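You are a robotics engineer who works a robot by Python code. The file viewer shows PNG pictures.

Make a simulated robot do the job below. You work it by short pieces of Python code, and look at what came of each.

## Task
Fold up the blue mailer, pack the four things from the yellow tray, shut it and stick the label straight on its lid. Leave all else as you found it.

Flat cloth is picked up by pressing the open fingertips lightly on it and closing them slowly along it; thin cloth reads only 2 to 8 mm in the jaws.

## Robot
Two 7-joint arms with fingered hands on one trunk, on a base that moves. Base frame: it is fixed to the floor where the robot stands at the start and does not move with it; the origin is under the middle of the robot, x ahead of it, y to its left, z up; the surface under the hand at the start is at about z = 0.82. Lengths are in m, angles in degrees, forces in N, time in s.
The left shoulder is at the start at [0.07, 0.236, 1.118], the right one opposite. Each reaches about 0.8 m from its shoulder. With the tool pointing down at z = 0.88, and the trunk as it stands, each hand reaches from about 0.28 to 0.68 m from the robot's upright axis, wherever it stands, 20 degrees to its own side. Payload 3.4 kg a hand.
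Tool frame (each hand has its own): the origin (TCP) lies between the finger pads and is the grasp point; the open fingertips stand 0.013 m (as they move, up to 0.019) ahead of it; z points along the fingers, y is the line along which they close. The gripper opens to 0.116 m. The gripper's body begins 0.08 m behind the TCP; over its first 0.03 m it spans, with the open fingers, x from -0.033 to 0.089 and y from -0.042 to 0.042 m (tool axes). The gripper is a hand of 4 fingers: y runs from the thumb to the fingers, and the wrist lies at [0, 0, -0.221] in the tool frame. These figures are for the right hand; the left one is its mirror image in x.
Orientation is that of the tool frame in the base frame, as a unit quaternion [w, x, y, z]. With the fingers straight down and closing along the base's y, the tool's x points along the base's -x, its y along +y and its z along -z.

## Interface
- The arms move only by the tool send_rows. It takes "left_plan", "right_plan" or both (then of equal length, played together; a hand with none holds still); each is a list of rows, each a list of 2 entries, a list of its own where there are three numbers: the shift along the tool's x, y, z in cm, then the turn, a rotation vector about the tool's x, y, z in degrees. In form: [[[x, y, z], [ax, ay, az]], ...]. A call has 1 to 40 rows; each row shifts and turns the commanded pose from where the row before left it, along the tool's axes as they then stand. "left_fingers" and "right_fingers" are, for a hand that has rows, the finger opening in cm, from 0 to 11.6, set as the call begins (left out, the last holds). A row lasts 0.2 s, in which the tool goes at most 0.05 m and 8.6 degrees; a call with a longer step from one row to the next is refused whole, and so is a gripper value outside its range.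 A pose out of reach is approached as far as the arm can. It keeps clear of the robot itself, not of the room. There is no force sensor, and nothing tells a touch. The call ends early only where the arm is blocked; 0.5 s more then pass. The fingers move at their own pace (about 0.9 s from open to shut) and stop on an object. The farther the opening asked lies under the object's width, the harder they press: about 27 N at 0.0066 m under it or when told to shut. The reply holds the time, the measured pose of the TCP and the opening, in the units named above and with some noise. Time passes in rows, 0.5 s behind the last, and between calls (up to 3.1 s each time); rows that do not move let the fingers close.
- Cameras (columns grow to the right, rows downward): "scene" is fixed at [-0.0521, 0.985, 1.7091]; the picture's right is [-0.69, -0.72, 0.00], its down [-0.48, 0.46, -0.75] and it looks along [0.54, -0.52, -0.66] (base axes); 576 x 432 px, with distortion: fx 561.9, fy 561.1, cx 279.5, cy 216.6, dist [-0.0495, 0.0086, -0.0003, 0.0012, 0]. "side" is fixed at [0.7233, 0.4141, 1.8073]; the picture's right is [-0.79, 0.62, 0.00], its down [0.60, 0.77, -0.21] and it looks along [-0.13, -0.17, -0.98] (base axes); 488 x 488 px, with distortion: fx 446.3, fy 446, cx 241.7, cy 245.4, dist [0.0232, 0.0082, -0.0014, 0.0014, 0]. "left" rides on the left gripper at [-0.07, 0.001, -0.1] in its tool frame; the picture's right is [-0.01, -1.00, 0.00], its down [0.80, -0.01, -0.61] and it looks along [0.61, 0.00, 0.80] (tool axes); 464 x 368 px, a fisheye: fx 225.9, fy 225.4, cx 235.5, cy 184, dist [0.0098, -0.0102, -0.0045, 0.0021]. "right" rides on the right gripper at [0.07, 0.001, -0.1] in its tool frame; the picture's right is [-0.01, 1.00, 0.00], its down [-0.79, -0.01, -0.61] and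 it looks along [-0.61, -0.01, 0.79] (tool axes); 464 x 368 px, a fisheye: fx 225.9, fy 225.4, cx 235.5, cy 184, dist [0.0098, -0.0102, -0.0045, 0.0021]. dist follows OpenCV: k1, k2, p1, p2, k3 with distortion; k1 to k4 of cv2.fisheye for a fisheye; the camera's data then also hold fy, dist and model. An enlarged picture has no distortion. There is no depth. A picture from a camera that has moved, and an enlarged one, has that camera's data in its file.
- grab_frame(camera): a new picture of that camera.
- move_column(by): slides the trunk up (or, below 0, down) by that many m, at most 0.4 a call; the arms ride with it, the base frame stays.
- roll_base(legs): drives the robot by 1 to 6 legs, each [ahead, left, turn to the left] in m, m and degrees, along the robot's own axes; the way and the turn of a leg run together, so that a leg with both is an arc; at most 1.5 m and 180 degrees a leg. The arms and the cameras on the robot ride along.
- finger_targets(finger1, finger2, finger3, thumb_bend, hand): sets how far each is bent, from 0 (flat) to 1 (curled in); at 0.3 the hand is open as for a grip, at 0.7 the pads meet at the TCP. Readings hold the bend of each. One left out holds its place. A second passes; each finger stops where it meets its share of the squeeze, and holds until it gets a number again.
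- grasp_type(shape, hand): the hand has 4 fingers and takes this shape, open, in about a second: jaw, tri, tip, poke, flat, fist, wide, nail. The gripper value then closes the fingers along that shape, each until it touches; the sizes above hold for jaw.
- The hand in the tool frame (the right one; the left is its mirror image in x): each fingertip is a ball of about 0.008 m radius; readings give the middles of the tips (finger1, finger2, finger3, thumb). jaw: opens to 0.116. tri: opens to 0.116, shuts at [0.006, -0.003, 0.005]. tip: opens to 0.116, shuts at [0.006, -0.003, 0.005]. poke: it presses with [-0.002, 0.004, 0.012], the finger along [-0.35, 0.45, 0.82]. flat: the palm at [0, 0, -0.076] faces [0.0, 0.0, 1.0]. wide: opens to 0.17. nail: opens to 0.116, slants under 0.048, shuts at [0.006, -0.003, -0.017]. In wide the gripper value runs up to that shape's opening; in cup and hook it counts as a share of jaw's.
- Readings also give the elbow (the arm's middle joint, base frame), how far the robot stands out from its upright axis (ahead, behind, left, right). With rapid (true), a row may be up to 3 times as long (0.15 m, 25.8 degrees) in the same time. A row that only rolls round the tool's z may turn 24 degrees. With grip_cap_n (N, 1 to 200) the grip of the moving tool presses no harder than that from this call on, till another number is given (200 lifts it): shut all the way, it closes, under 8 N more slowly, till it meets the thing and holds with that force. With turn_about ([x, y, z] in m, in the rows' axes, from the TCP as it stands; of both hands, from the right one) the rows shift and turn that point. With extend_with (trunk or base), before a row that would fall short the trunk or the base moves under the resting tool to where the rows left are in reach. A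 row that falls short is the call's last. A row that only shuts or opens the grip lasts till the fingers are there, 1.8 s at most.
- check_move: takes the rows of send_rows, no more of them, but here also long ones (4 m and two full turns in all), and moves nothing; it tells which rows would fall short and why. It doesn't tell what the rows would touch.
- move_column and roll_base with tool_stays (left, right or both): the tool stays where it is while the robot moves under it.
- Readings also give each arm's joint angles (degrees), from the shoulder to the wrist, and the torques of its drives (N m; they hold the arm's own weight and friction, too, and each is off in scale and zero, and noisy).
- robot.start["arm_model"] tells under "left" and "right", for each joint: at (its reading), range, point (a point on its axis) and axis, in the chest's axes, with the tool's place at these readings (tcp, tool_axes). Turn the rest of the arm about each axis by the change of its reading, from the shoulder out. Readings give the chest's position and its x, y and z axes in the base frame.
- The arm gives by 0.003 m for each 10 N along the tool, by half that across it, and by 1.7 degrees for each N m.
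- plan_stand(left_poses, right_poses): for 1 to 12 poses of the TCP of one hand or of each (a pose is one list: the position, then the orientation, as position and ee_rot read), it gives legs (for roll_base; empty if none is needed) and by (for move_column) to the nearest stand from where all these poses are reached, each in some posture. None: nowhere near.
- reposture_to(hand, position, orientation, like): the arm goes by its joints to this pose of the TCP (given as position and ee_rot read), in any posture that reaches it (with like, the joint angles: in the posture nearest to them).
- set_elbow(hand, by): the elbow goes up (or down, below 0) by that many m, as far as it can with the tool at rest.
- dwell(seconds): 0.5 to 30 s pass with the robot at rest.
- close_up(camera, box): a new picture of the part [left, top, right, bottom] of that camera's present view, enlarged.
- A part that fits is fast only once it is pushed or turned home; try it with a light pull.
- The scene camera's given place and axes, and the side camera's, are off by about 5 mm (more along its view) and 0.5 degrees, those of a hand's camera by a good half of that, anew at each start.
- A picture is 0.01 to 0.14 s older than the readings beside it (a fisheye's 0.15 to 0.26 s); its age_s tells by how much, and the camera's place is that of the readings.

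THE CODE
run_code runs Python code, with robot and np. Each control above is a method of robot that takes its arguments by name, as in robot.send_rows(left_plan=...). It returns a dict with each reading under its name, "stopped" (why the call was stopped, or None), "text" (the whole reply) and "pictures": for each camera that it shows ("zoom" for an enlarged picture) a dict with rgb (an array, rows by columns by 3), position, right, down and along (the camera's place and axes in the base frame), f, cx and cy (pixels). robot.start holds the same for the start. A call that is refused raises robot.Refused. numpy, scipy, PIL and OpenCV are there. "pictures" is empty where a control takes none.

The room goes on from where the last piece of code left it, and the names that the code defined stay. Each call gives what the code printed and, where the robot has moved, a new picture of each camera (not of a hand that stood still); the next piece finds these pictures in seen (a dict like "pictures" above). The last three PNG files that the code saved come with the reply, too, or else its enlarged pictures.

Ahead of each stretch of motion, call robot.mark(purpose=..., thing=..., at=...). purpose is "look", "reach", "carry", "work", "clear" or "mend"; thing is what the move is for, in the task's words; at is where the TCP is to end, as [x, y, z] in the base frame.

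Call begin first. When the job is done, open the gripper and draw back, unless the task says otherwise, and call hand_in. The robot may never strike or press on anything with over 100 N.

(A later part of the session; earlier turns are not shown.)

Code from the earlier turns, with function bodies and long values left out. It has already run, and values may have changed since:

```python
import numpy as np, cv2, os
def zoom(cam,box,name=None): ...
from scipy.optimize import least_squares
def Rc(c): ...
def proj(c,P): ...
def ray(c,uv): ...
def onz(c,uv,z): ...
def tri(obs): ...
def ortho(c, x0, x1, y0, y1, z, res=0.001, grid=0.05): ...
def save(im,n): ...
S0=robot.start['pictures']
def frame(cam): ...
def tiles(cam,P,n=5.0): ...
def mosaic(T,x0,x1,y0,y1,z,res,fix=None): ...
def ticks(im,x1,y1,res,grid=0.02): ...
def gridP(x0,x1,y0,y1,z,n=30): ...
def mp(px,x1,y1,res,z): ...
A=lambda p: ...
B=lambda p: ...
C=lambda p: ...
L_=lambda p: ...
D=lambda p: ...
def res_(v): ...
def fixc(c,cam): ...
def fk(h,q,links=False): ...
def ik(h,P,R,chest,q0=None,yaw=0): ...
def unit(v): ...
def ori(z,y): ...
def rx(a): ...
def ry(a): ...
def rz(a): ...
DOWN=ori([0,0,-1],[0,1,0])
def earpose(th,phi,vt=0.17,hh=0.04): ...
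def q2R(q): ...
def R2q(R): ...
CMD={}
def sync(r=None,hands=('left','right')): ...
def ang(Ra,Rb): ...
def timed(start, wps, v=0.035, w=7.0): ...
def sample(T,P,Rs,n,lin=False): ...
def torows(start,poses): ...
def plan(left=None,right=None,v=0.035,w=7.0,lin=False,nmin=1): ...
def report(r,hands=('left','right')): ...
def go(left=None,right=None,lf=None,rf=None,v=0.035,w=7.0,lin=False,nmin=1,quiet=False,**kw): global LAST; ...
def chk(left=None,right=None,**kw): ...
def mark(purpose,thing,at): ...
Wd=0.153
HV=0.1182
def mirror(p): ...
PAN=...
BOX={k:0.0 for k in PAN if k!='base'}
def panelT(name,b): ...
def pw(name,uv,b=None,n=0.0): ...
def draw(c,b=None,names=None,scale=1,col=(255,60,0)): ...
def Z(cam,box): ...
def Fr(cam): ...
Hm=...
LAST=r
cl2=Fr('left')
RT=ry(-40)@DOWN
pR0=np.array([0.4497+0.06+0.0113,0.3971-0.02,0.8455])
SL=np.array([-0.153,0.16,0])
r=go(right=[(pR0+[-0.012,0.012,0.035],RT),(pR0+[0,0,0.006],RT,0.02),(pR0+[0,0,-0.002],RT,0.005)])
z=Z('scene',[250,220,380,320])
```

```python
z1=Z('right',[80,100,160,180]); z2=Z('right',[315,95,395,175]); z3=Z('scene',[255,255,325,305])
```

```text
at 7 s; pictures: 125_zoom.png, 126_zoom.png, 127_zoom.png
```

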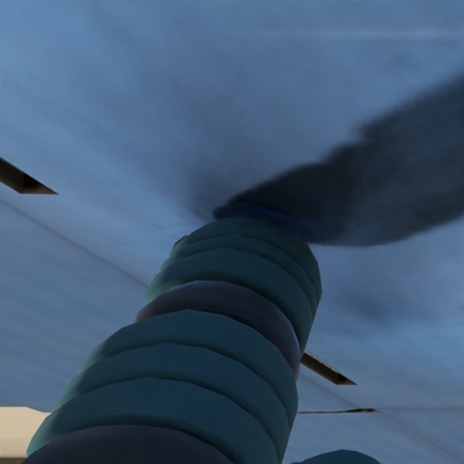

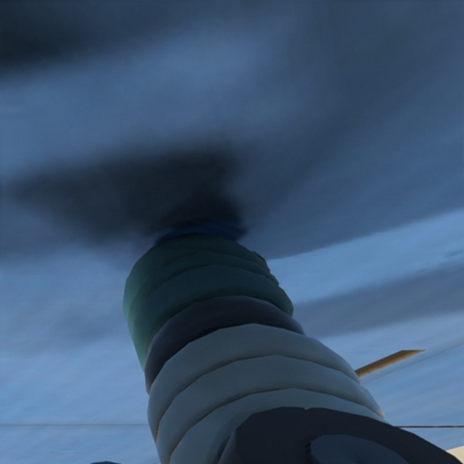

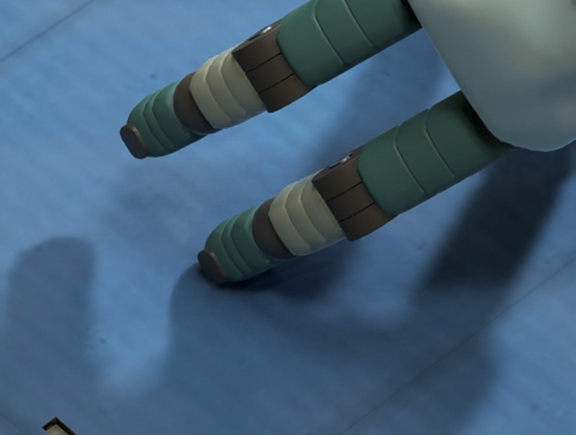

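```python
pE,RE=earpose(0,8,0.168,0.042)
p0=CMD['right'][0]+[0,0,-0.0015]
mark('carry','blue mailer',p0+SL)
r=go(right=[(p0,RT,0.0015),(p0+SL*0.04,RT,0.008),(p0+SL*0.96,RT,0.02),(p0+SL,RT,0.008)],left=[(np.array([0.50,0.80,0.895]),RE)],lf=4.0)
print(r['right_fingertips'],r['right_bend'],r['right_joint torques'],r['chest position'],r['left_fingertips'])
BOX['x']+=SL[0]; BOX['y']+=SL[1]
save(draw(Z('side',[220,170,488,438]),scale=2),'a1.png')
save(draw(Z('scene',[100,180,380,420]),scale=2),'a2.png')
```

```text
rows 14
t 10.1 stopped None
  left [0.4993 0.7994 0.8942] err mm [-0.7 -0.6 -0.8] deg [ 0.2  0.1 -0. ] open 0.0389 q [45, 29, -16, 36, 118, -112, 80]
  right [0.367  0.536  0.8459] err mm [-1.  -1.1  3.9] deg [-0.1 -0.1 -0. ] open 0.1159 q [68, 26, -97, 133, 25, -102, 13]
[[0.0194, 0.0661, 0.0054], [-0.0184, 0.0656, 0.0046], [-0.0193, -0.0661, 0.0046], [0.0195, -0.0662, 0.0049]] [0.3, 0.3, 0.3, 0.21] [6.7, -0.67, 3.54, 2.08, 0.4, 0.54, 0.08] [-0.0143, 0.5712, 1.1196] [[-0.0191, 0.0278, 0.0054], [0.0191, 0.0282, 0.0048], [0.019, -0.0281, 0.0051], [-0.0193, -0.0277, 0.0051]]
at 10 s; pictures: scene, right, left, side, a1.png, a2.png
```

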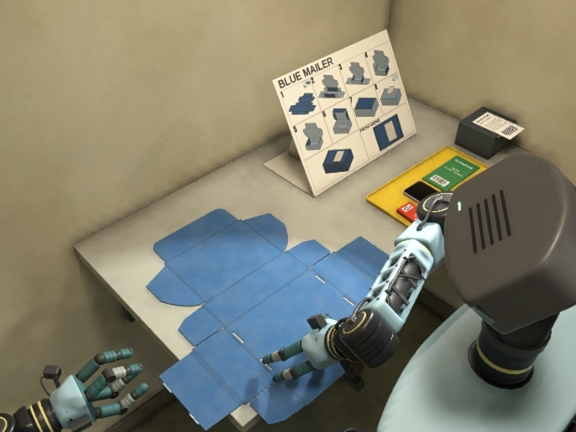

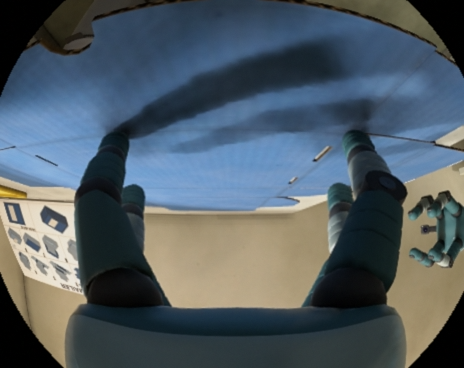

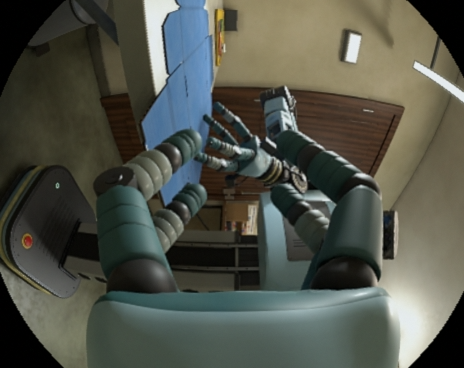

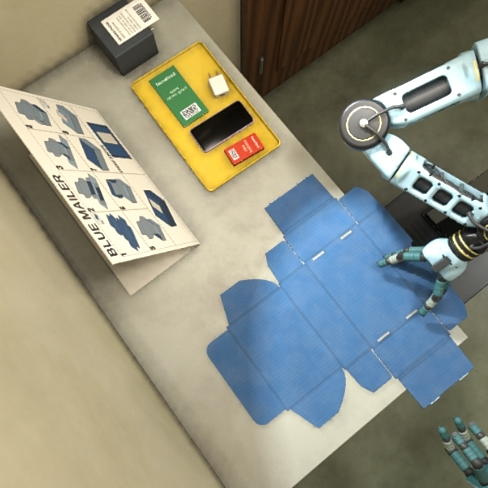

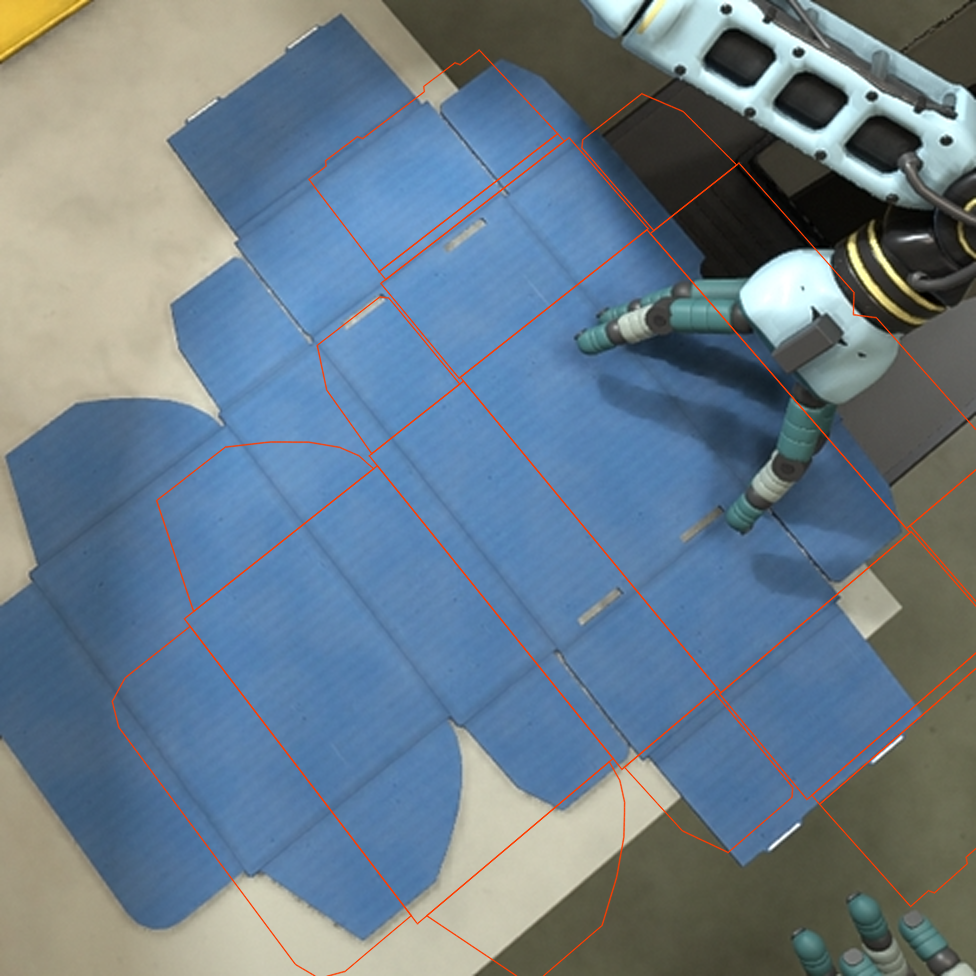

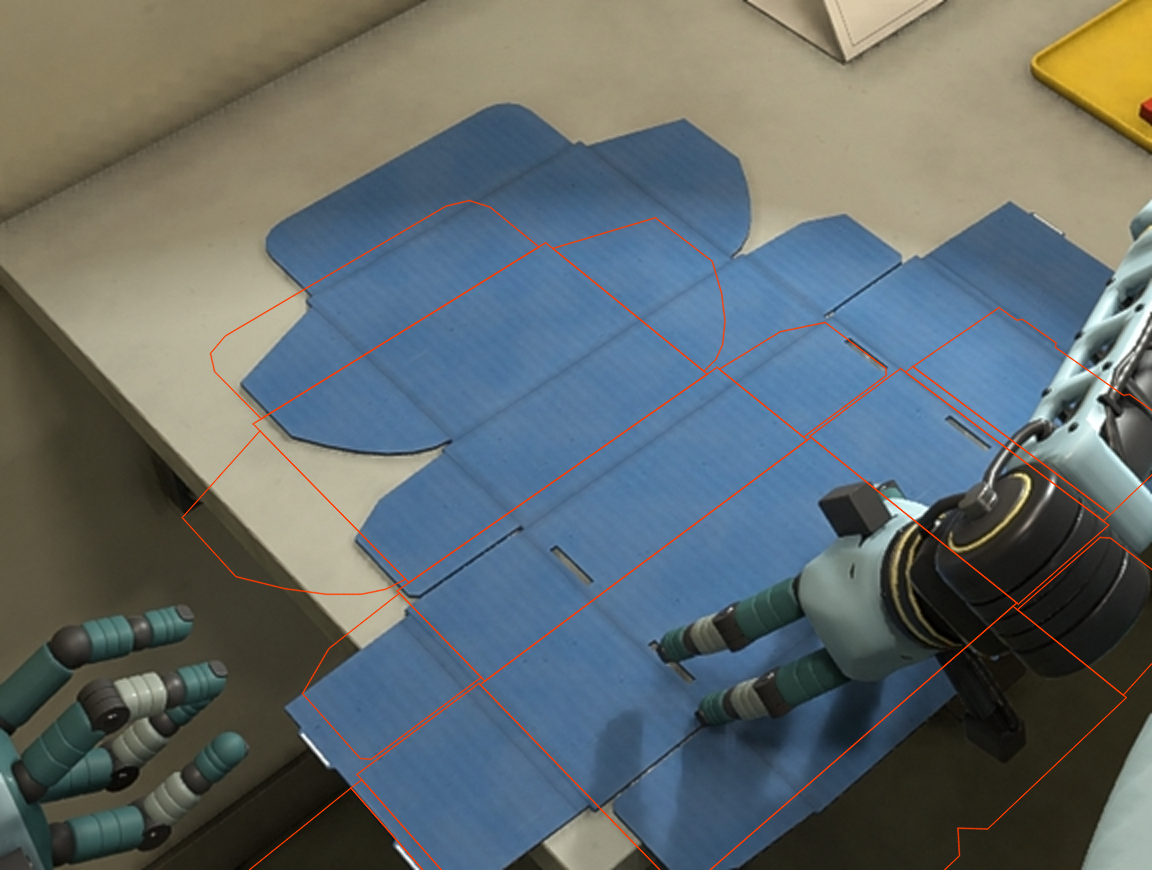

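```python
def fit(obs,keys,b=None,prior=None,show=True):
    b=dict(b or BOX); x0=np.array([b[k] for k in keys]); sc=np.array([0.01 if k in('x','y','z') else 5. for k in keys])
    def f(x):
        bb=dict(b); bb.update(zip(keys,x0+x*sc)); r=[]
        for c,name,uv,px in obs: r+=list(proj(c,pw(name,uv,bb))-np.array(px))
        return np.r_[r,x*0.02]
    s=least_squares(f,np.zeros(len(keys)),loss='soft_l1'); b.update(zip(keys,x0+s.x*sc))
    if show: print({k:round(float(b[k]),4 if k in('x','y','z') else 1) for k in keys},'res',np.round(s.fun[:-len(keys)],1).tolist())
    return b
def h2(p,s=2): return (np.array(p,float)+0.5)/s-0.5
cs=Z('side',[220,170,488,438]); cc=Z('scene',[100,180,380,420])
obs=[(cs,'IR',(0.147,-0.2724),h2((167,141))),(cs,'IR',(0.006,-0.2724),h2((342,14))),(cs,'IL',(0.147,0.2724),h2((742,865))),(cs,'IL',(0.006,0.2724),h2((920,715))),
(cs,'lid',(0.377,-0.1075),h2((32,576))),(cs,'lid',(0.377,0.1075),h2((247,876))),(cs,'base',(0.153,HV),h2((556,650))),(cs,'base',(0.153,-HV),h2((311,342))),
(cc,'IL',(0.147,0.2724),h2((286,707))),(cc,'IR',(0.147,-0.2724),h2((1010,202))),(cc,'DL',(0.347,0.1725),h2((241,385))),(cc,'DR',(0.347,-0.1725),h2((685,119))),(cc,'OL',(-0.001,0.1932),h2((596,809))),(cc,'lid',(0.377,0.1075),h2((308,300)))]
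BOX=fit(obs,['x','y','yaw','IL','IR','DL','DR'])
save(draw(cs,scale=2),'a1.png'); save(draw(cc,scale=2),'a2.png'); save(draw(Z('left',[100,0,320,220]),scale=2),'a3.png')
print(pw('IL',[(0.006,0.2724),(0.147,0.2724)]))
```

```text
{'x': 0.3548, 'y': 0.4837, 'yaw': -1.2, 'IL': -0.4, 'IR': 0.3, 'DL': -1.8, 'DR': 0.3} res [-0.5, -0.7, -1.1, -0.1, -0.5, 0.6, 0.5, -0.3, -2.0, -1.6, 1.5, 0.5, 1.7, 1.3, -0.3, -2.3, -0.3, 0.2, 0.2, 0.1, 0.4, -0.1, 0.1, -0.0, -0.4, 0.2, -0.7, 0.1]
[[0.3663 0.7559 0.8203]
 [0.5073 0.7531 0.8203]]
at 10 s; pictures: a1.png, a2.png, a3.png
```

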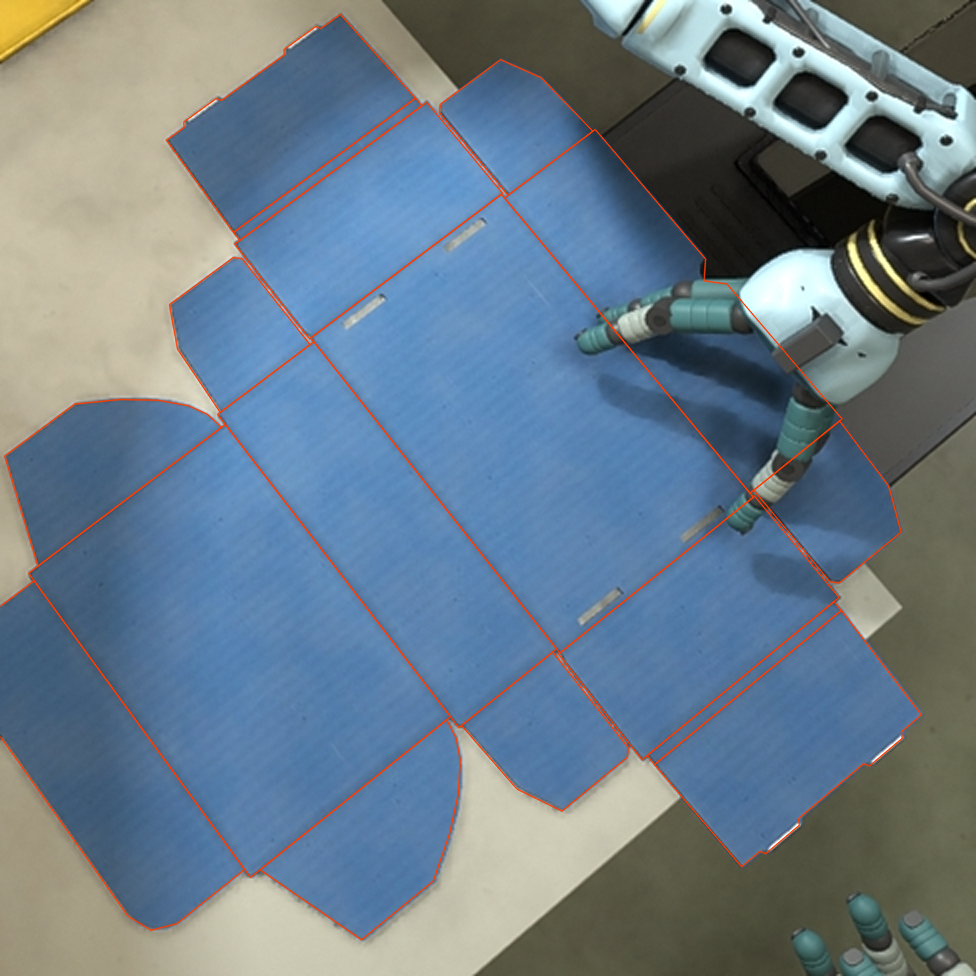

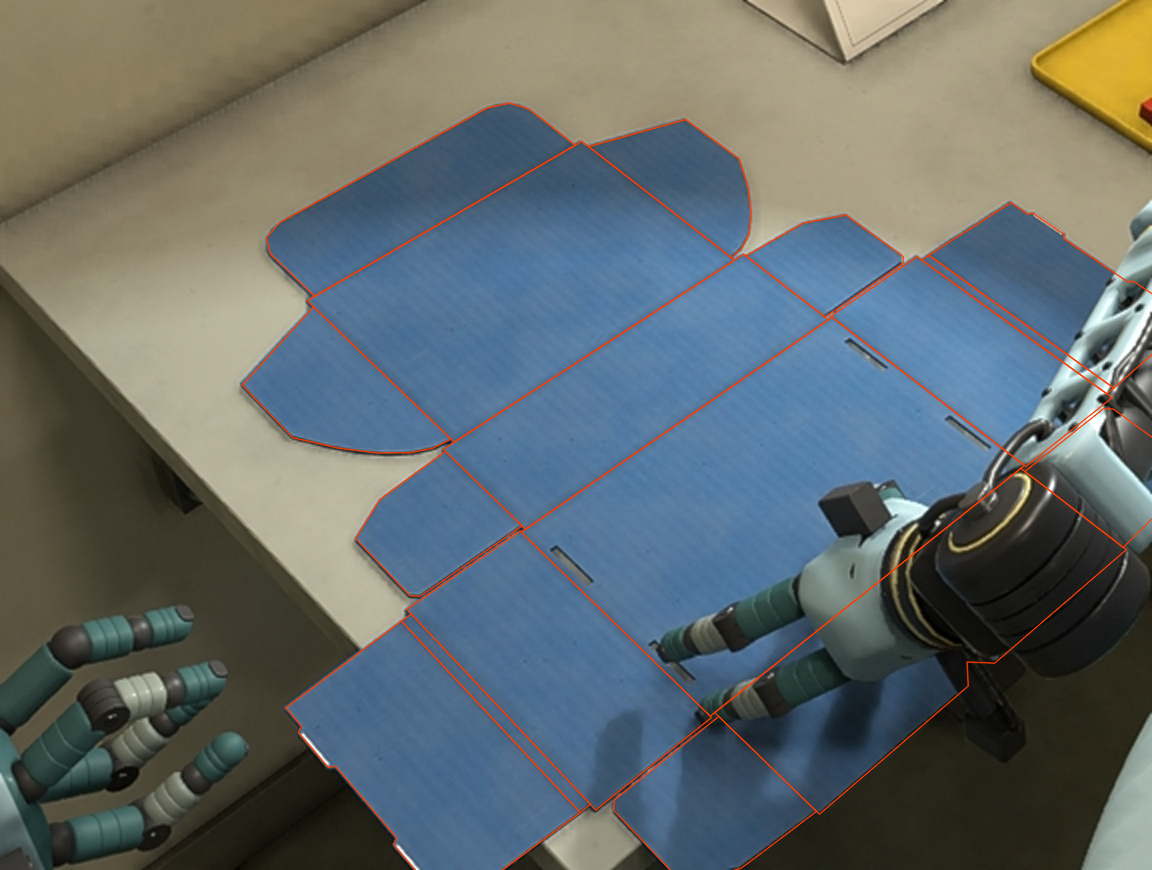

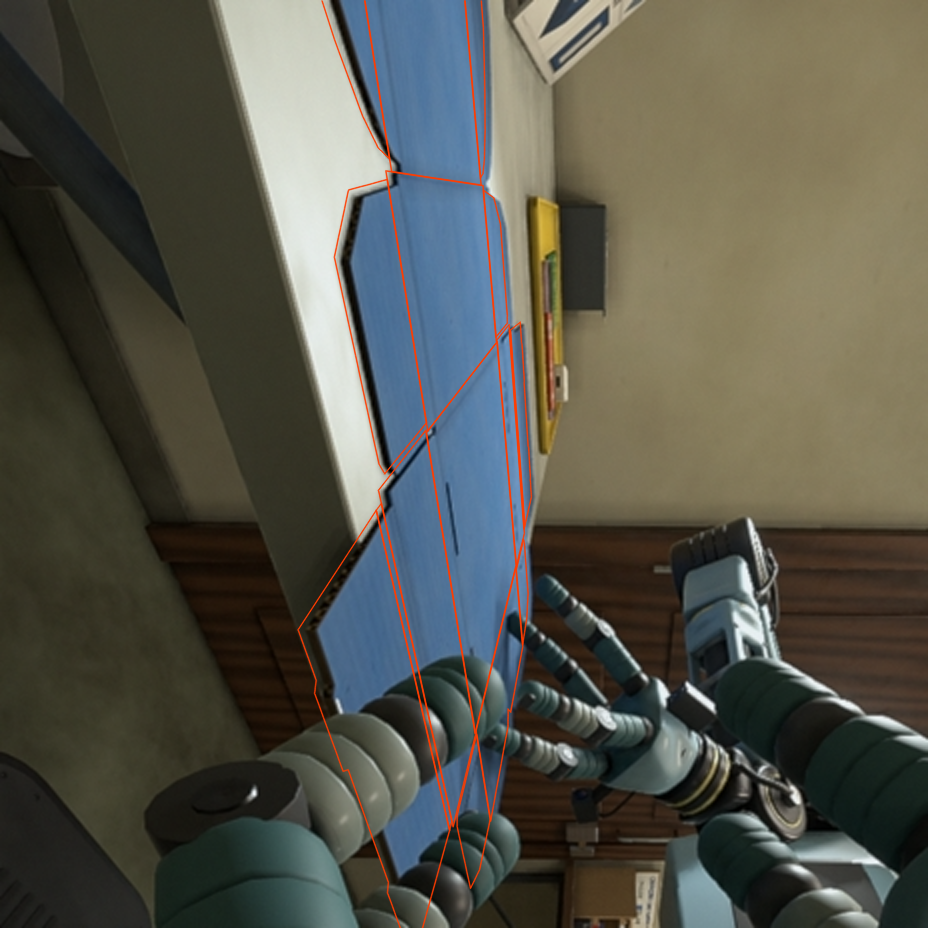

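```python
pP=pw('IL',(0.112,0.2724-0.018)); pP[2]=0.8218
pRh=CMD['right'][0].copy(); pRh[2]=0.851
mark('mend','blue mailer',pP)
r=go(left=[(np.array([0.48,0.785,0.835]),RE),(pP+[0.002,0.035,0],RE,0.02),(pP,RE,0.015)],right=[(pRh,RT)])
save(draw(Z('left',[130,60,330,260]),names=['IL','OL','BEL'],scale=2),'a1.png')
```

```text
rows 6
t 12.8 stopped None
  left [0.4693 0.7352 0.8194] err mm [-2.6 -0.6 -2.4] deg [ 0.1  0.2 -0.1] open 0.0389 q [33, 24, -16, 44, 115, -104, 75]
  right [0.3678 0.5351 0.8522] err mm [-0.2 -2.   1.2] deg [ 0.   0.  -0.1] open 0.116 q [69, 26, -96, 134, 26, -103, 12]
at 13 s; pictures: scene, right, left, side, a1.png
```

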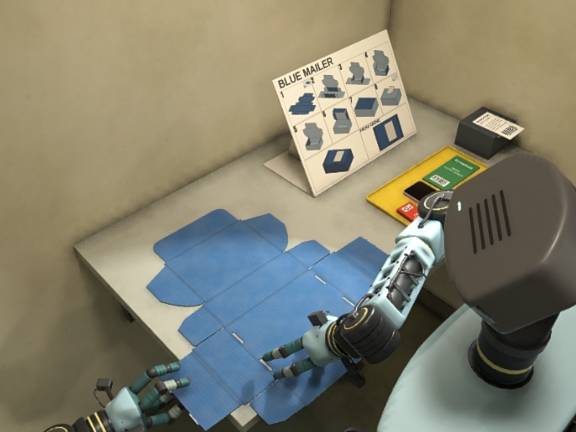

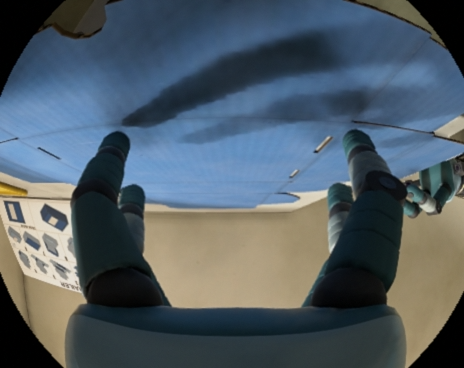

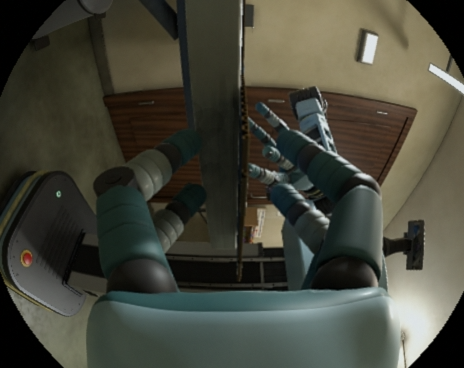

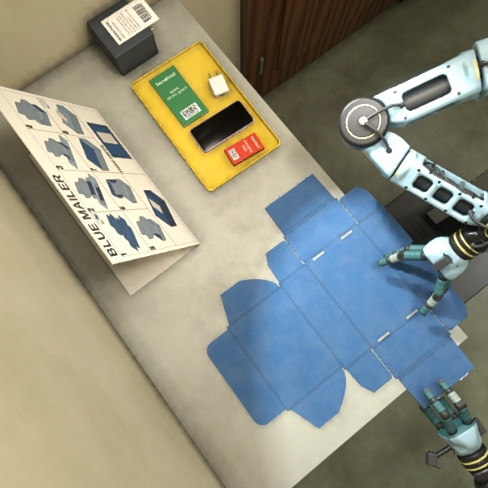

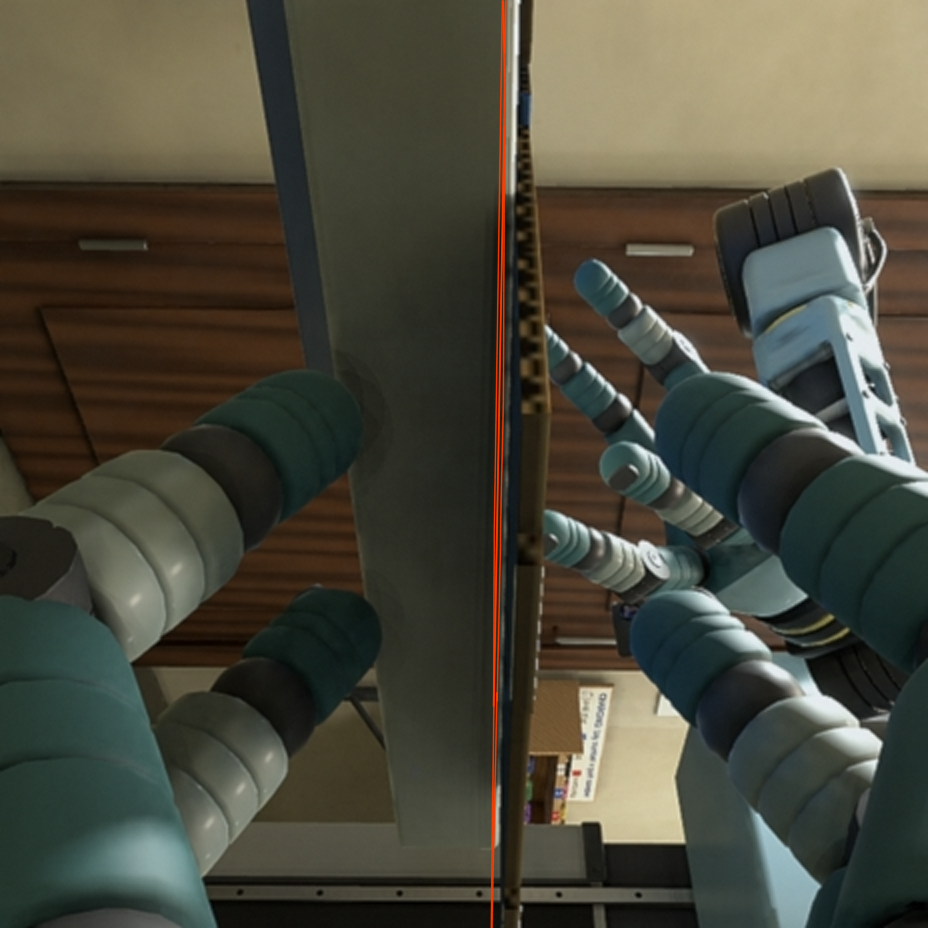

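```python
p0=CMD['left'][0]+[0,0,0.003]
tgt=dict(BOX); tgt.update(x=0.297,y=0.559,yaw=0.0)
Ra,ta=panelT('base',BOX); Rb,tb=panelT('base',tgt); dR=Rb@Ra.T
p1=dR@(p0-ta)+tb; R1=dR@RE
mark('mend','blue mailer',p1)
r=go(left=[(p0,RE)],lf=0.0,grip_cap_n=15,nmin=2)
r=go(left=[(p0+(p1-p0)*0.06,RE,0.008),(p0+(p1-p0)*0.94,R1,0.022),(p1,R1,0.008)])
BOX=tgt
cs=Z('side',[220,170,488,438]); cc=Z('scene',[100,180,380,420])
save(draw(cs,scale=2),'a1.png'); save(draw(cc,scale=2),'a2.png')
```

```text
rows 2
t 13.7 stopped None
  left [0.4695 0.7352 0.8243] err mm [-2.4 -0.6 -0.5] deg [ 0.1  0.2 -0.1] open 0.0128 q [32, 24, -15, 46, 115, -104, 76]
  right [0.3678 0.5351 0.8521] err mm [-0.2 -2.   1.1] deg [ 0.   0.  -0.1] open 0.116 q [69, 26, -96, 134, 26, -103, 12]
rows 6
t 15.5 stopped None
  left [0.4065 0.8138 0.8242] err mm [-2.5  0.4 -0.6] deg [ 0.3 -0.   0.2] open 0.0 q [16, 36, -9, 61, 124, -106, 77]
  right [0.368  0.5354 0.8521] err mm [-0.  -1.7  1.1] deg [-0.1  0.  -0.1] open 0.116 q [69, 26, -96, 134, 27, -103, 12]
at 16 s; pictures: scene, left, side, a1.png, a2.png
```

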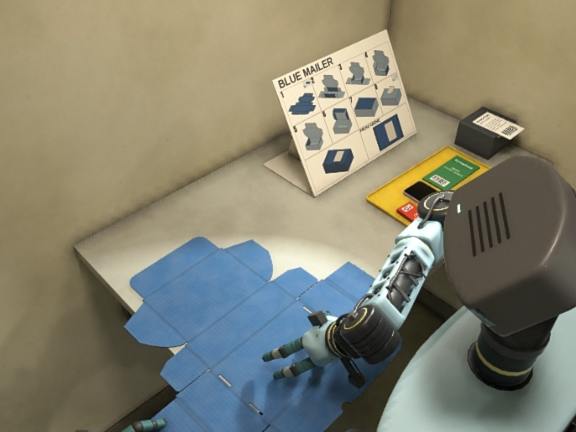

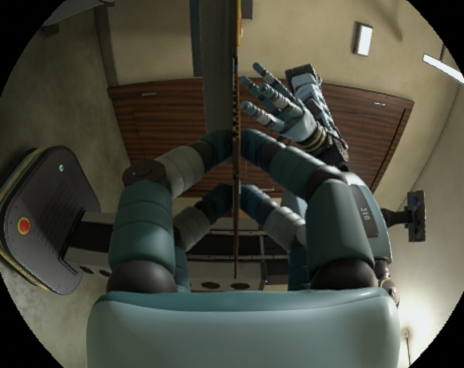

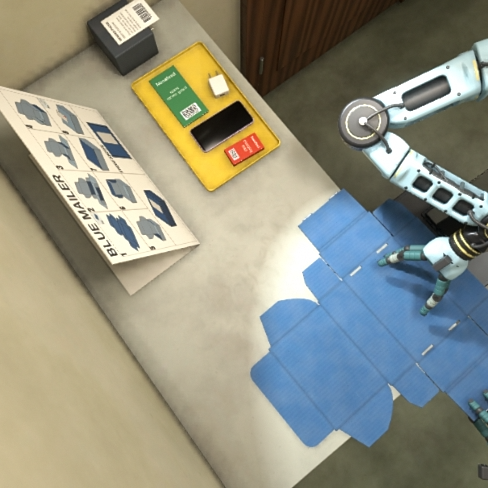

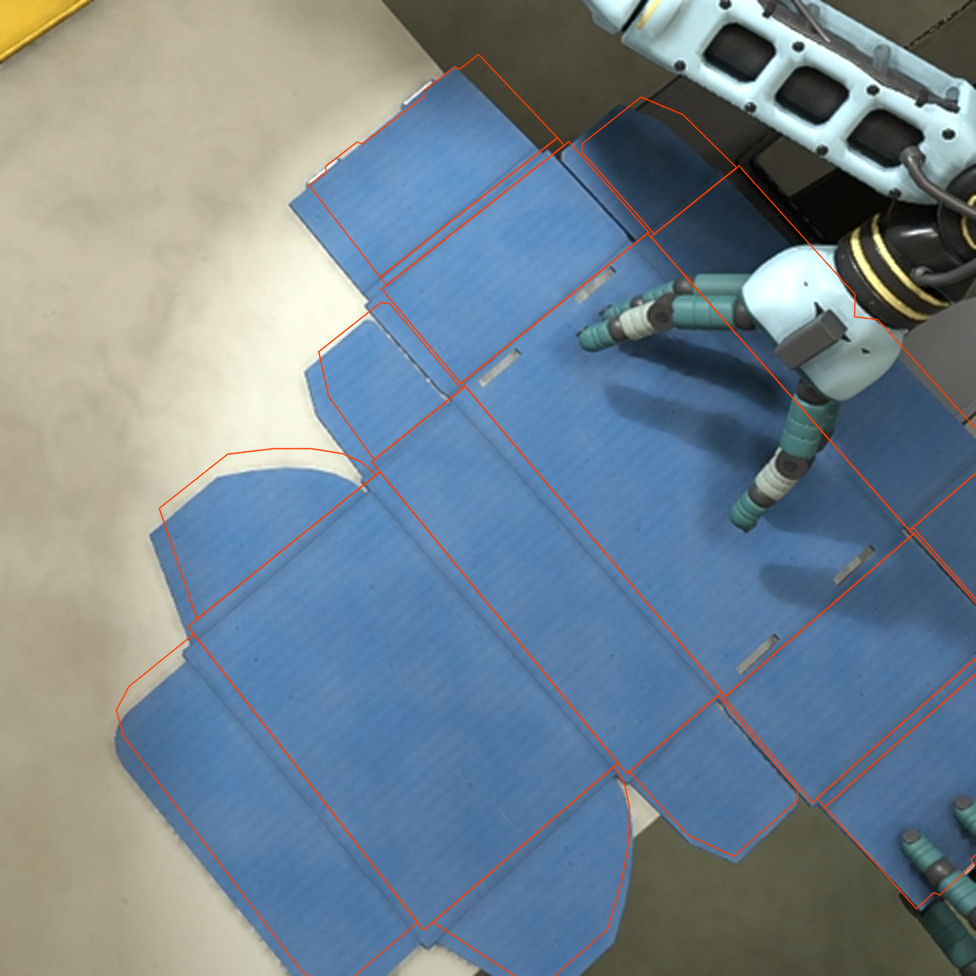

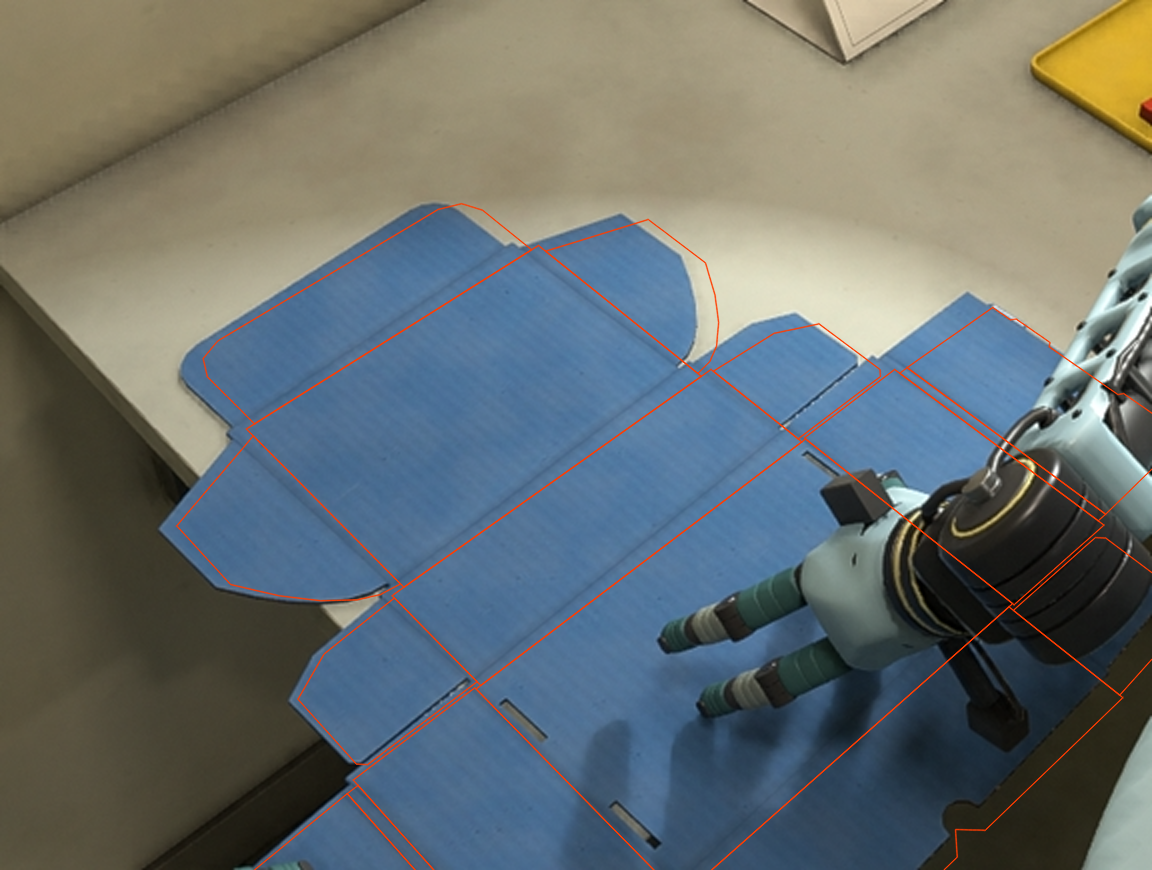

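```python
obs=[(cs,'IR',(0.147,-0.2724),h2((289,204))),(cs,'IR',(0.006,-0.2724),h2((457,67))),(cs,'IL',(0.147,0.2724),h2((917,908))),
(cs,'lid',(0.377,-0.1075),h2((183,654))),(cs,'lid',(0.377,0.1075),h2((428,947))),(cs,'base',(0.153,HV),h2((718,701))),(cs,'base',(0.153,-HV),h2((449,399))),(cs,'BEL',(Wd+0.057,0.187),h2((737,862))),(cs,'DR',(0.347,-0.1725),h2((150,537))),
(cc,'IR',(0.147,-0.2724),h2((967,292))),(cc,'DL',(0.347,0.1725),h2((160,527))),(cc,'DR',(0.347,-0.1725),h2((621,213))),(cc,'BEL',(Wd+0.057,0.187),h2((290,699))),(cc,'lid',(0.377,0.1075),h2((228,433)))]
BOX.update(IL=0,IR=0,DL=0,DR=0,z=0.8215)
BOX=fit(obs,['x','y','yaw','BEL','DL'])
save(draw(cs,scale=2),'a1.png')
print(pw('BEL',PAN['BEL'][2])); print(pw('OR',PAN['OR'][2])); print(pw('IL',[(0.147,0.2724),(0.006,0.2724)]))
```

```text
{'x': 0.3054, 'y': 0.5551, 'yaw': 2.1, 'BEL': 0.8, 'DL': 1.3} res [-0.6, -0.2, -2.1, -0.3, 1.6, 0.3, -0.5, -0.8, 0.4, 1.0, 2.0, 0.7, -0.5, -1.2, -0.1, 0.5, -0.5, -1.4, 0.4, 0.1, -0.4, 0.1, 0.6, 0.4, -0.3, 0.1, -0.5, -0.2]
[[0.4571 0.6758 0.8215]
 [0.4547 0.7438 0.8225]
 [0.4585 0.7477 0.8225]
 [0.5085 0.7495 0.8225]
 [0.5224 0.725  0.8222]
 [0.5271 0.6784 0.8215]]
[[0.3087 0.4369 0.8215]
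 [0.3114 0.3619 0.8215]
 [0.4663 0.3676 0.8215]
 [0.4636 0.4425 0.8215]]
[[0.4424 0.8326 0.8215]
 [0.3015 0.8275 0.8215]]
at 16 s; pictures: a1.png
```

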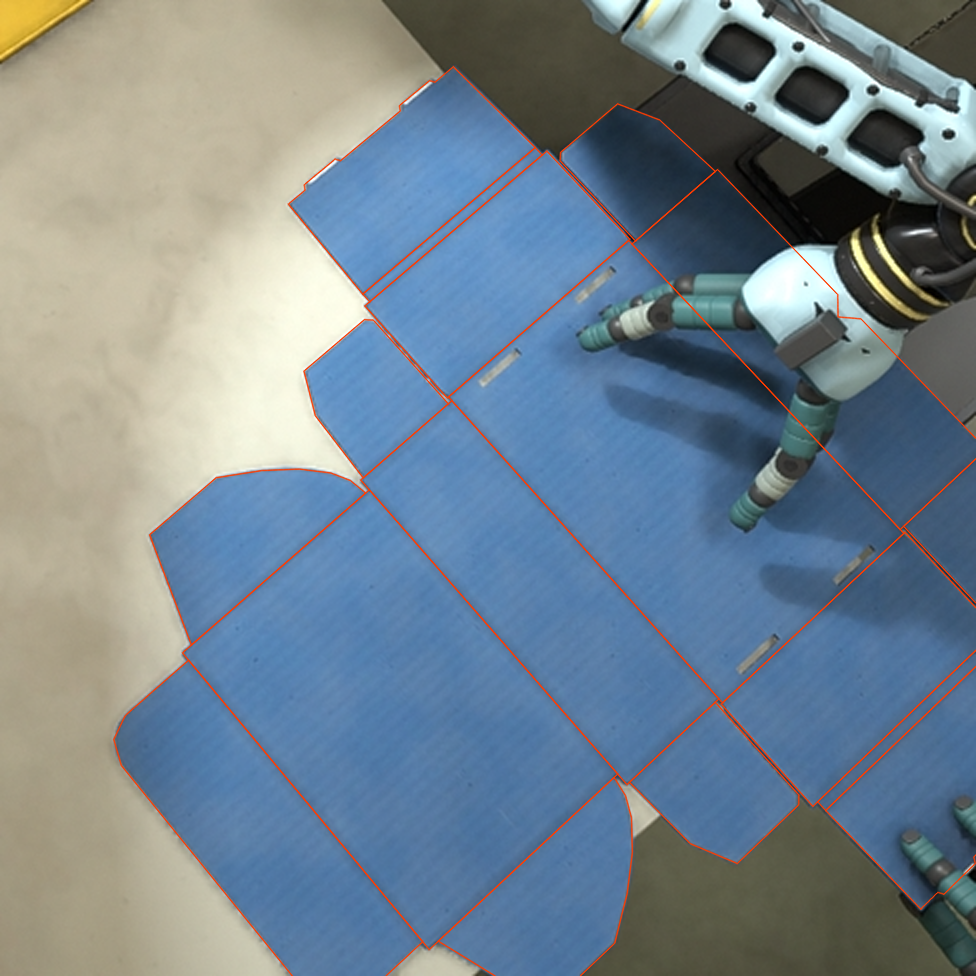

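```python
def resync(*hs):
    for h in hs: CMD[h]=(np.array(LAST[h+'_position'],float),CMD[h][1])
def fork(th,phi,vt=0.165,hh=0.042,b=None):
    b=dict(b or BOX); b['B']=th; R,t=panelT('B',b); e,vv,n=R.T
    z=-np.cos(np.radians(phi))*vv-np.sin(np.radians(phi))*e
    return pw('B',(Wd+hh,vt),b),ori(z,-n)
resync('left','right')
pF,RF=fork(0,6); pF=pF+[0,0,0.001]
pRh=CMD['right'][0].copy(); pRh[2]=0.8435
wl=[(np.array([0.425,0.813,0.8235]),rz(8)@CMD['left'][1],0.008),(np.array([0.474,0.803,0.823]),rz(16)@RF,0.02),(np.array([0.491,0.768,0.8228]),rz(3)@RF,0.02),(pF,RF,0.015)]
chk(left=wl)
mark('reach','blue mailer back wall',pF)
r=go(right=[(pRh,RT,0.004)],left=[(CMD['left'][0],CMD['left'][1])],lf=2.6,nmin=2,quiet=True)
r=go(left=wl)
print(r['right_bend'],r['right_joint torques'])
save(draw(Z('side',[320,300,488,468]),scale=2),'a1.png')
```

```text
10 every row is in reach
left fingertips at the last pose, as now bent (base frame): [[0.514, 0.72, 0.815], [0.476, 0.723, 0.815], [0.476, 0.723, 0.828], [0.514, 0.72, 0.828]]
rows 10
t 19.2 stopped None
  left [0.4959 0.7247 0.8231] err mm [ 1.6 -2.3  0.6] deg [0.  0.1 0.1] open 0.0256 q [35, 23, -16, 43, 116, -99, 76]
  right [0.3669 0.534  0.8453] err mm [-1.1 -1.4  1.8] deg [-0.   0.   0.1] open 0.1157 q [68, 26, -97, 133, 26, -102, 12]
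[0.29, 0.3, 0.3, 0.3] [7.0, -0.08, 2.4, 1.07, 0.71, 0.11, 0.16]
at 19 s; pictures: scene, right, left, side, a1.png
```

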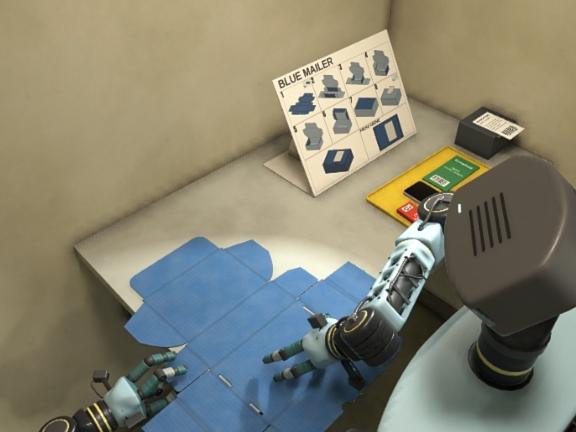

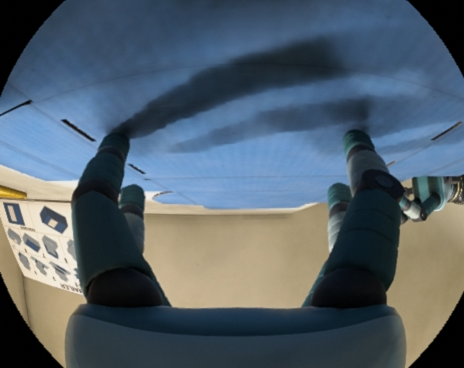

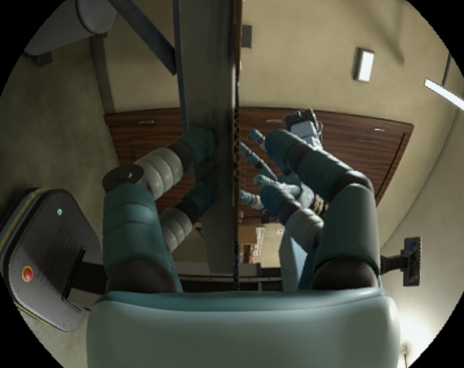

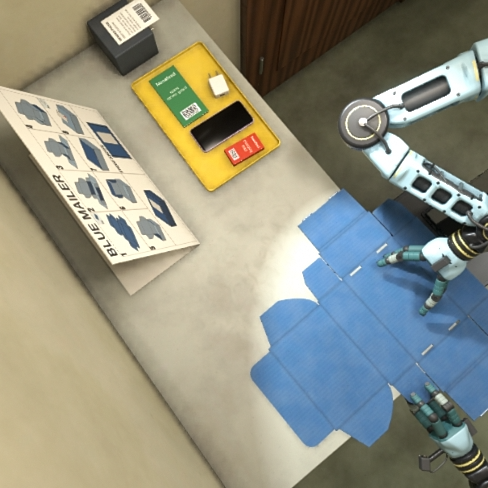

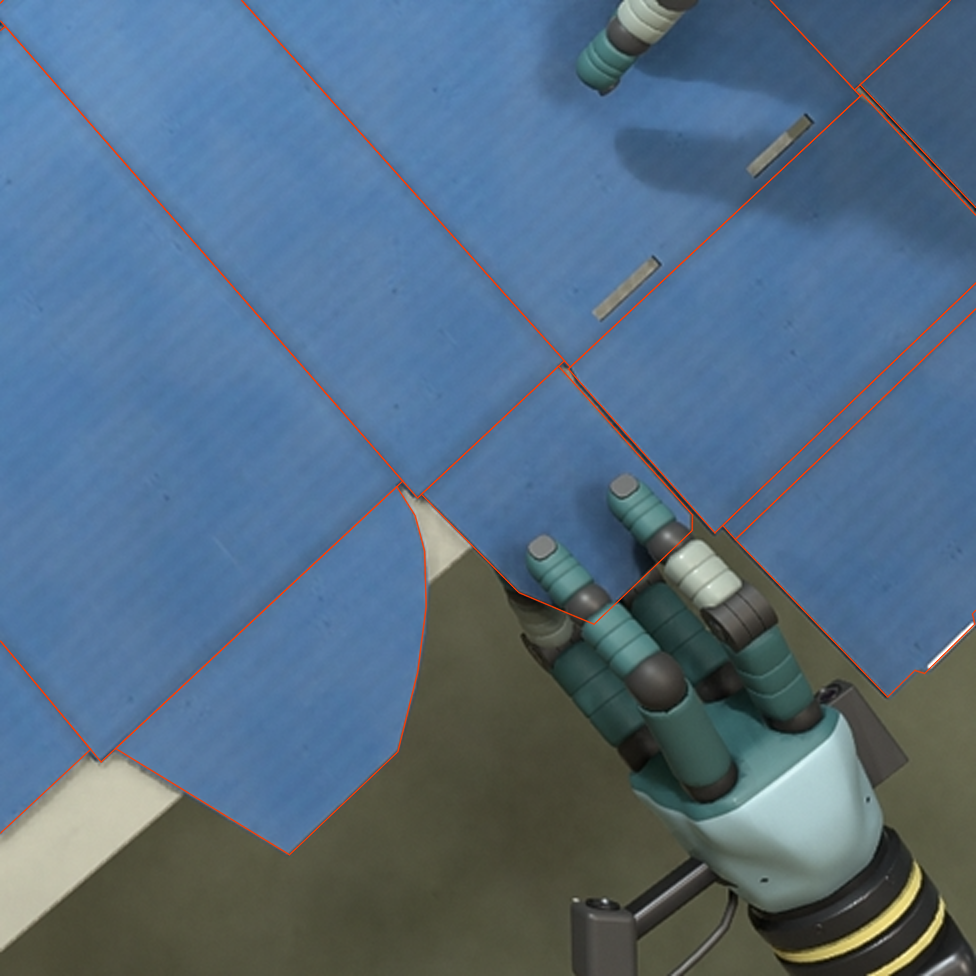

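```python
resync('left')
def phi_of(th): return np.interp(th,[0,20,75,130],[6,12,28,32])
def hh_of(th): return np.interp(th,[0,75,130],[0.042,0.044,0.046])
def arcB(a,b_,step=6):
    n=int(np.ceil(abs(b_-a)/step)); return [fork(t,phi_of(t),0.165,hh_of(t)) for t in np.linspace(a,b_,n+1)[1:]]
mark('work','blue mailer back wall',fork(115,30)[0])
r=go(left=[fork(0,6)],lf=0.2,nmin=2,quiet=True)
r=go(left=arcB(0,70),w=5)
BOX['B']=70
cs=Z('side',[260,200,488,428]); cc=Z('scene',[100,160,400,400])
save(draw(cs,scale=2),'a1.png'); save(draw(cc,scale=2),'a2.png')
```

```text
rows 15
t 23.9 stopped None
  left [0.4675 0.7273 0.8633] err mm [0.2 1.3 0.6] deg [-0.5 -0.   0.6] open 0.0 q [28, 33, -16, 80, 103, -94, 32]
  right [0.3668 0.5351 0.8465] err mm [-1.2 -0.3  3. ] deg [-0.1  0.   0.3] open 0.1156 q [68, 26, -97, 133, 26, -102, 12]
at 24 s; pictures: scene, left, side, a1.png, a2.png
```

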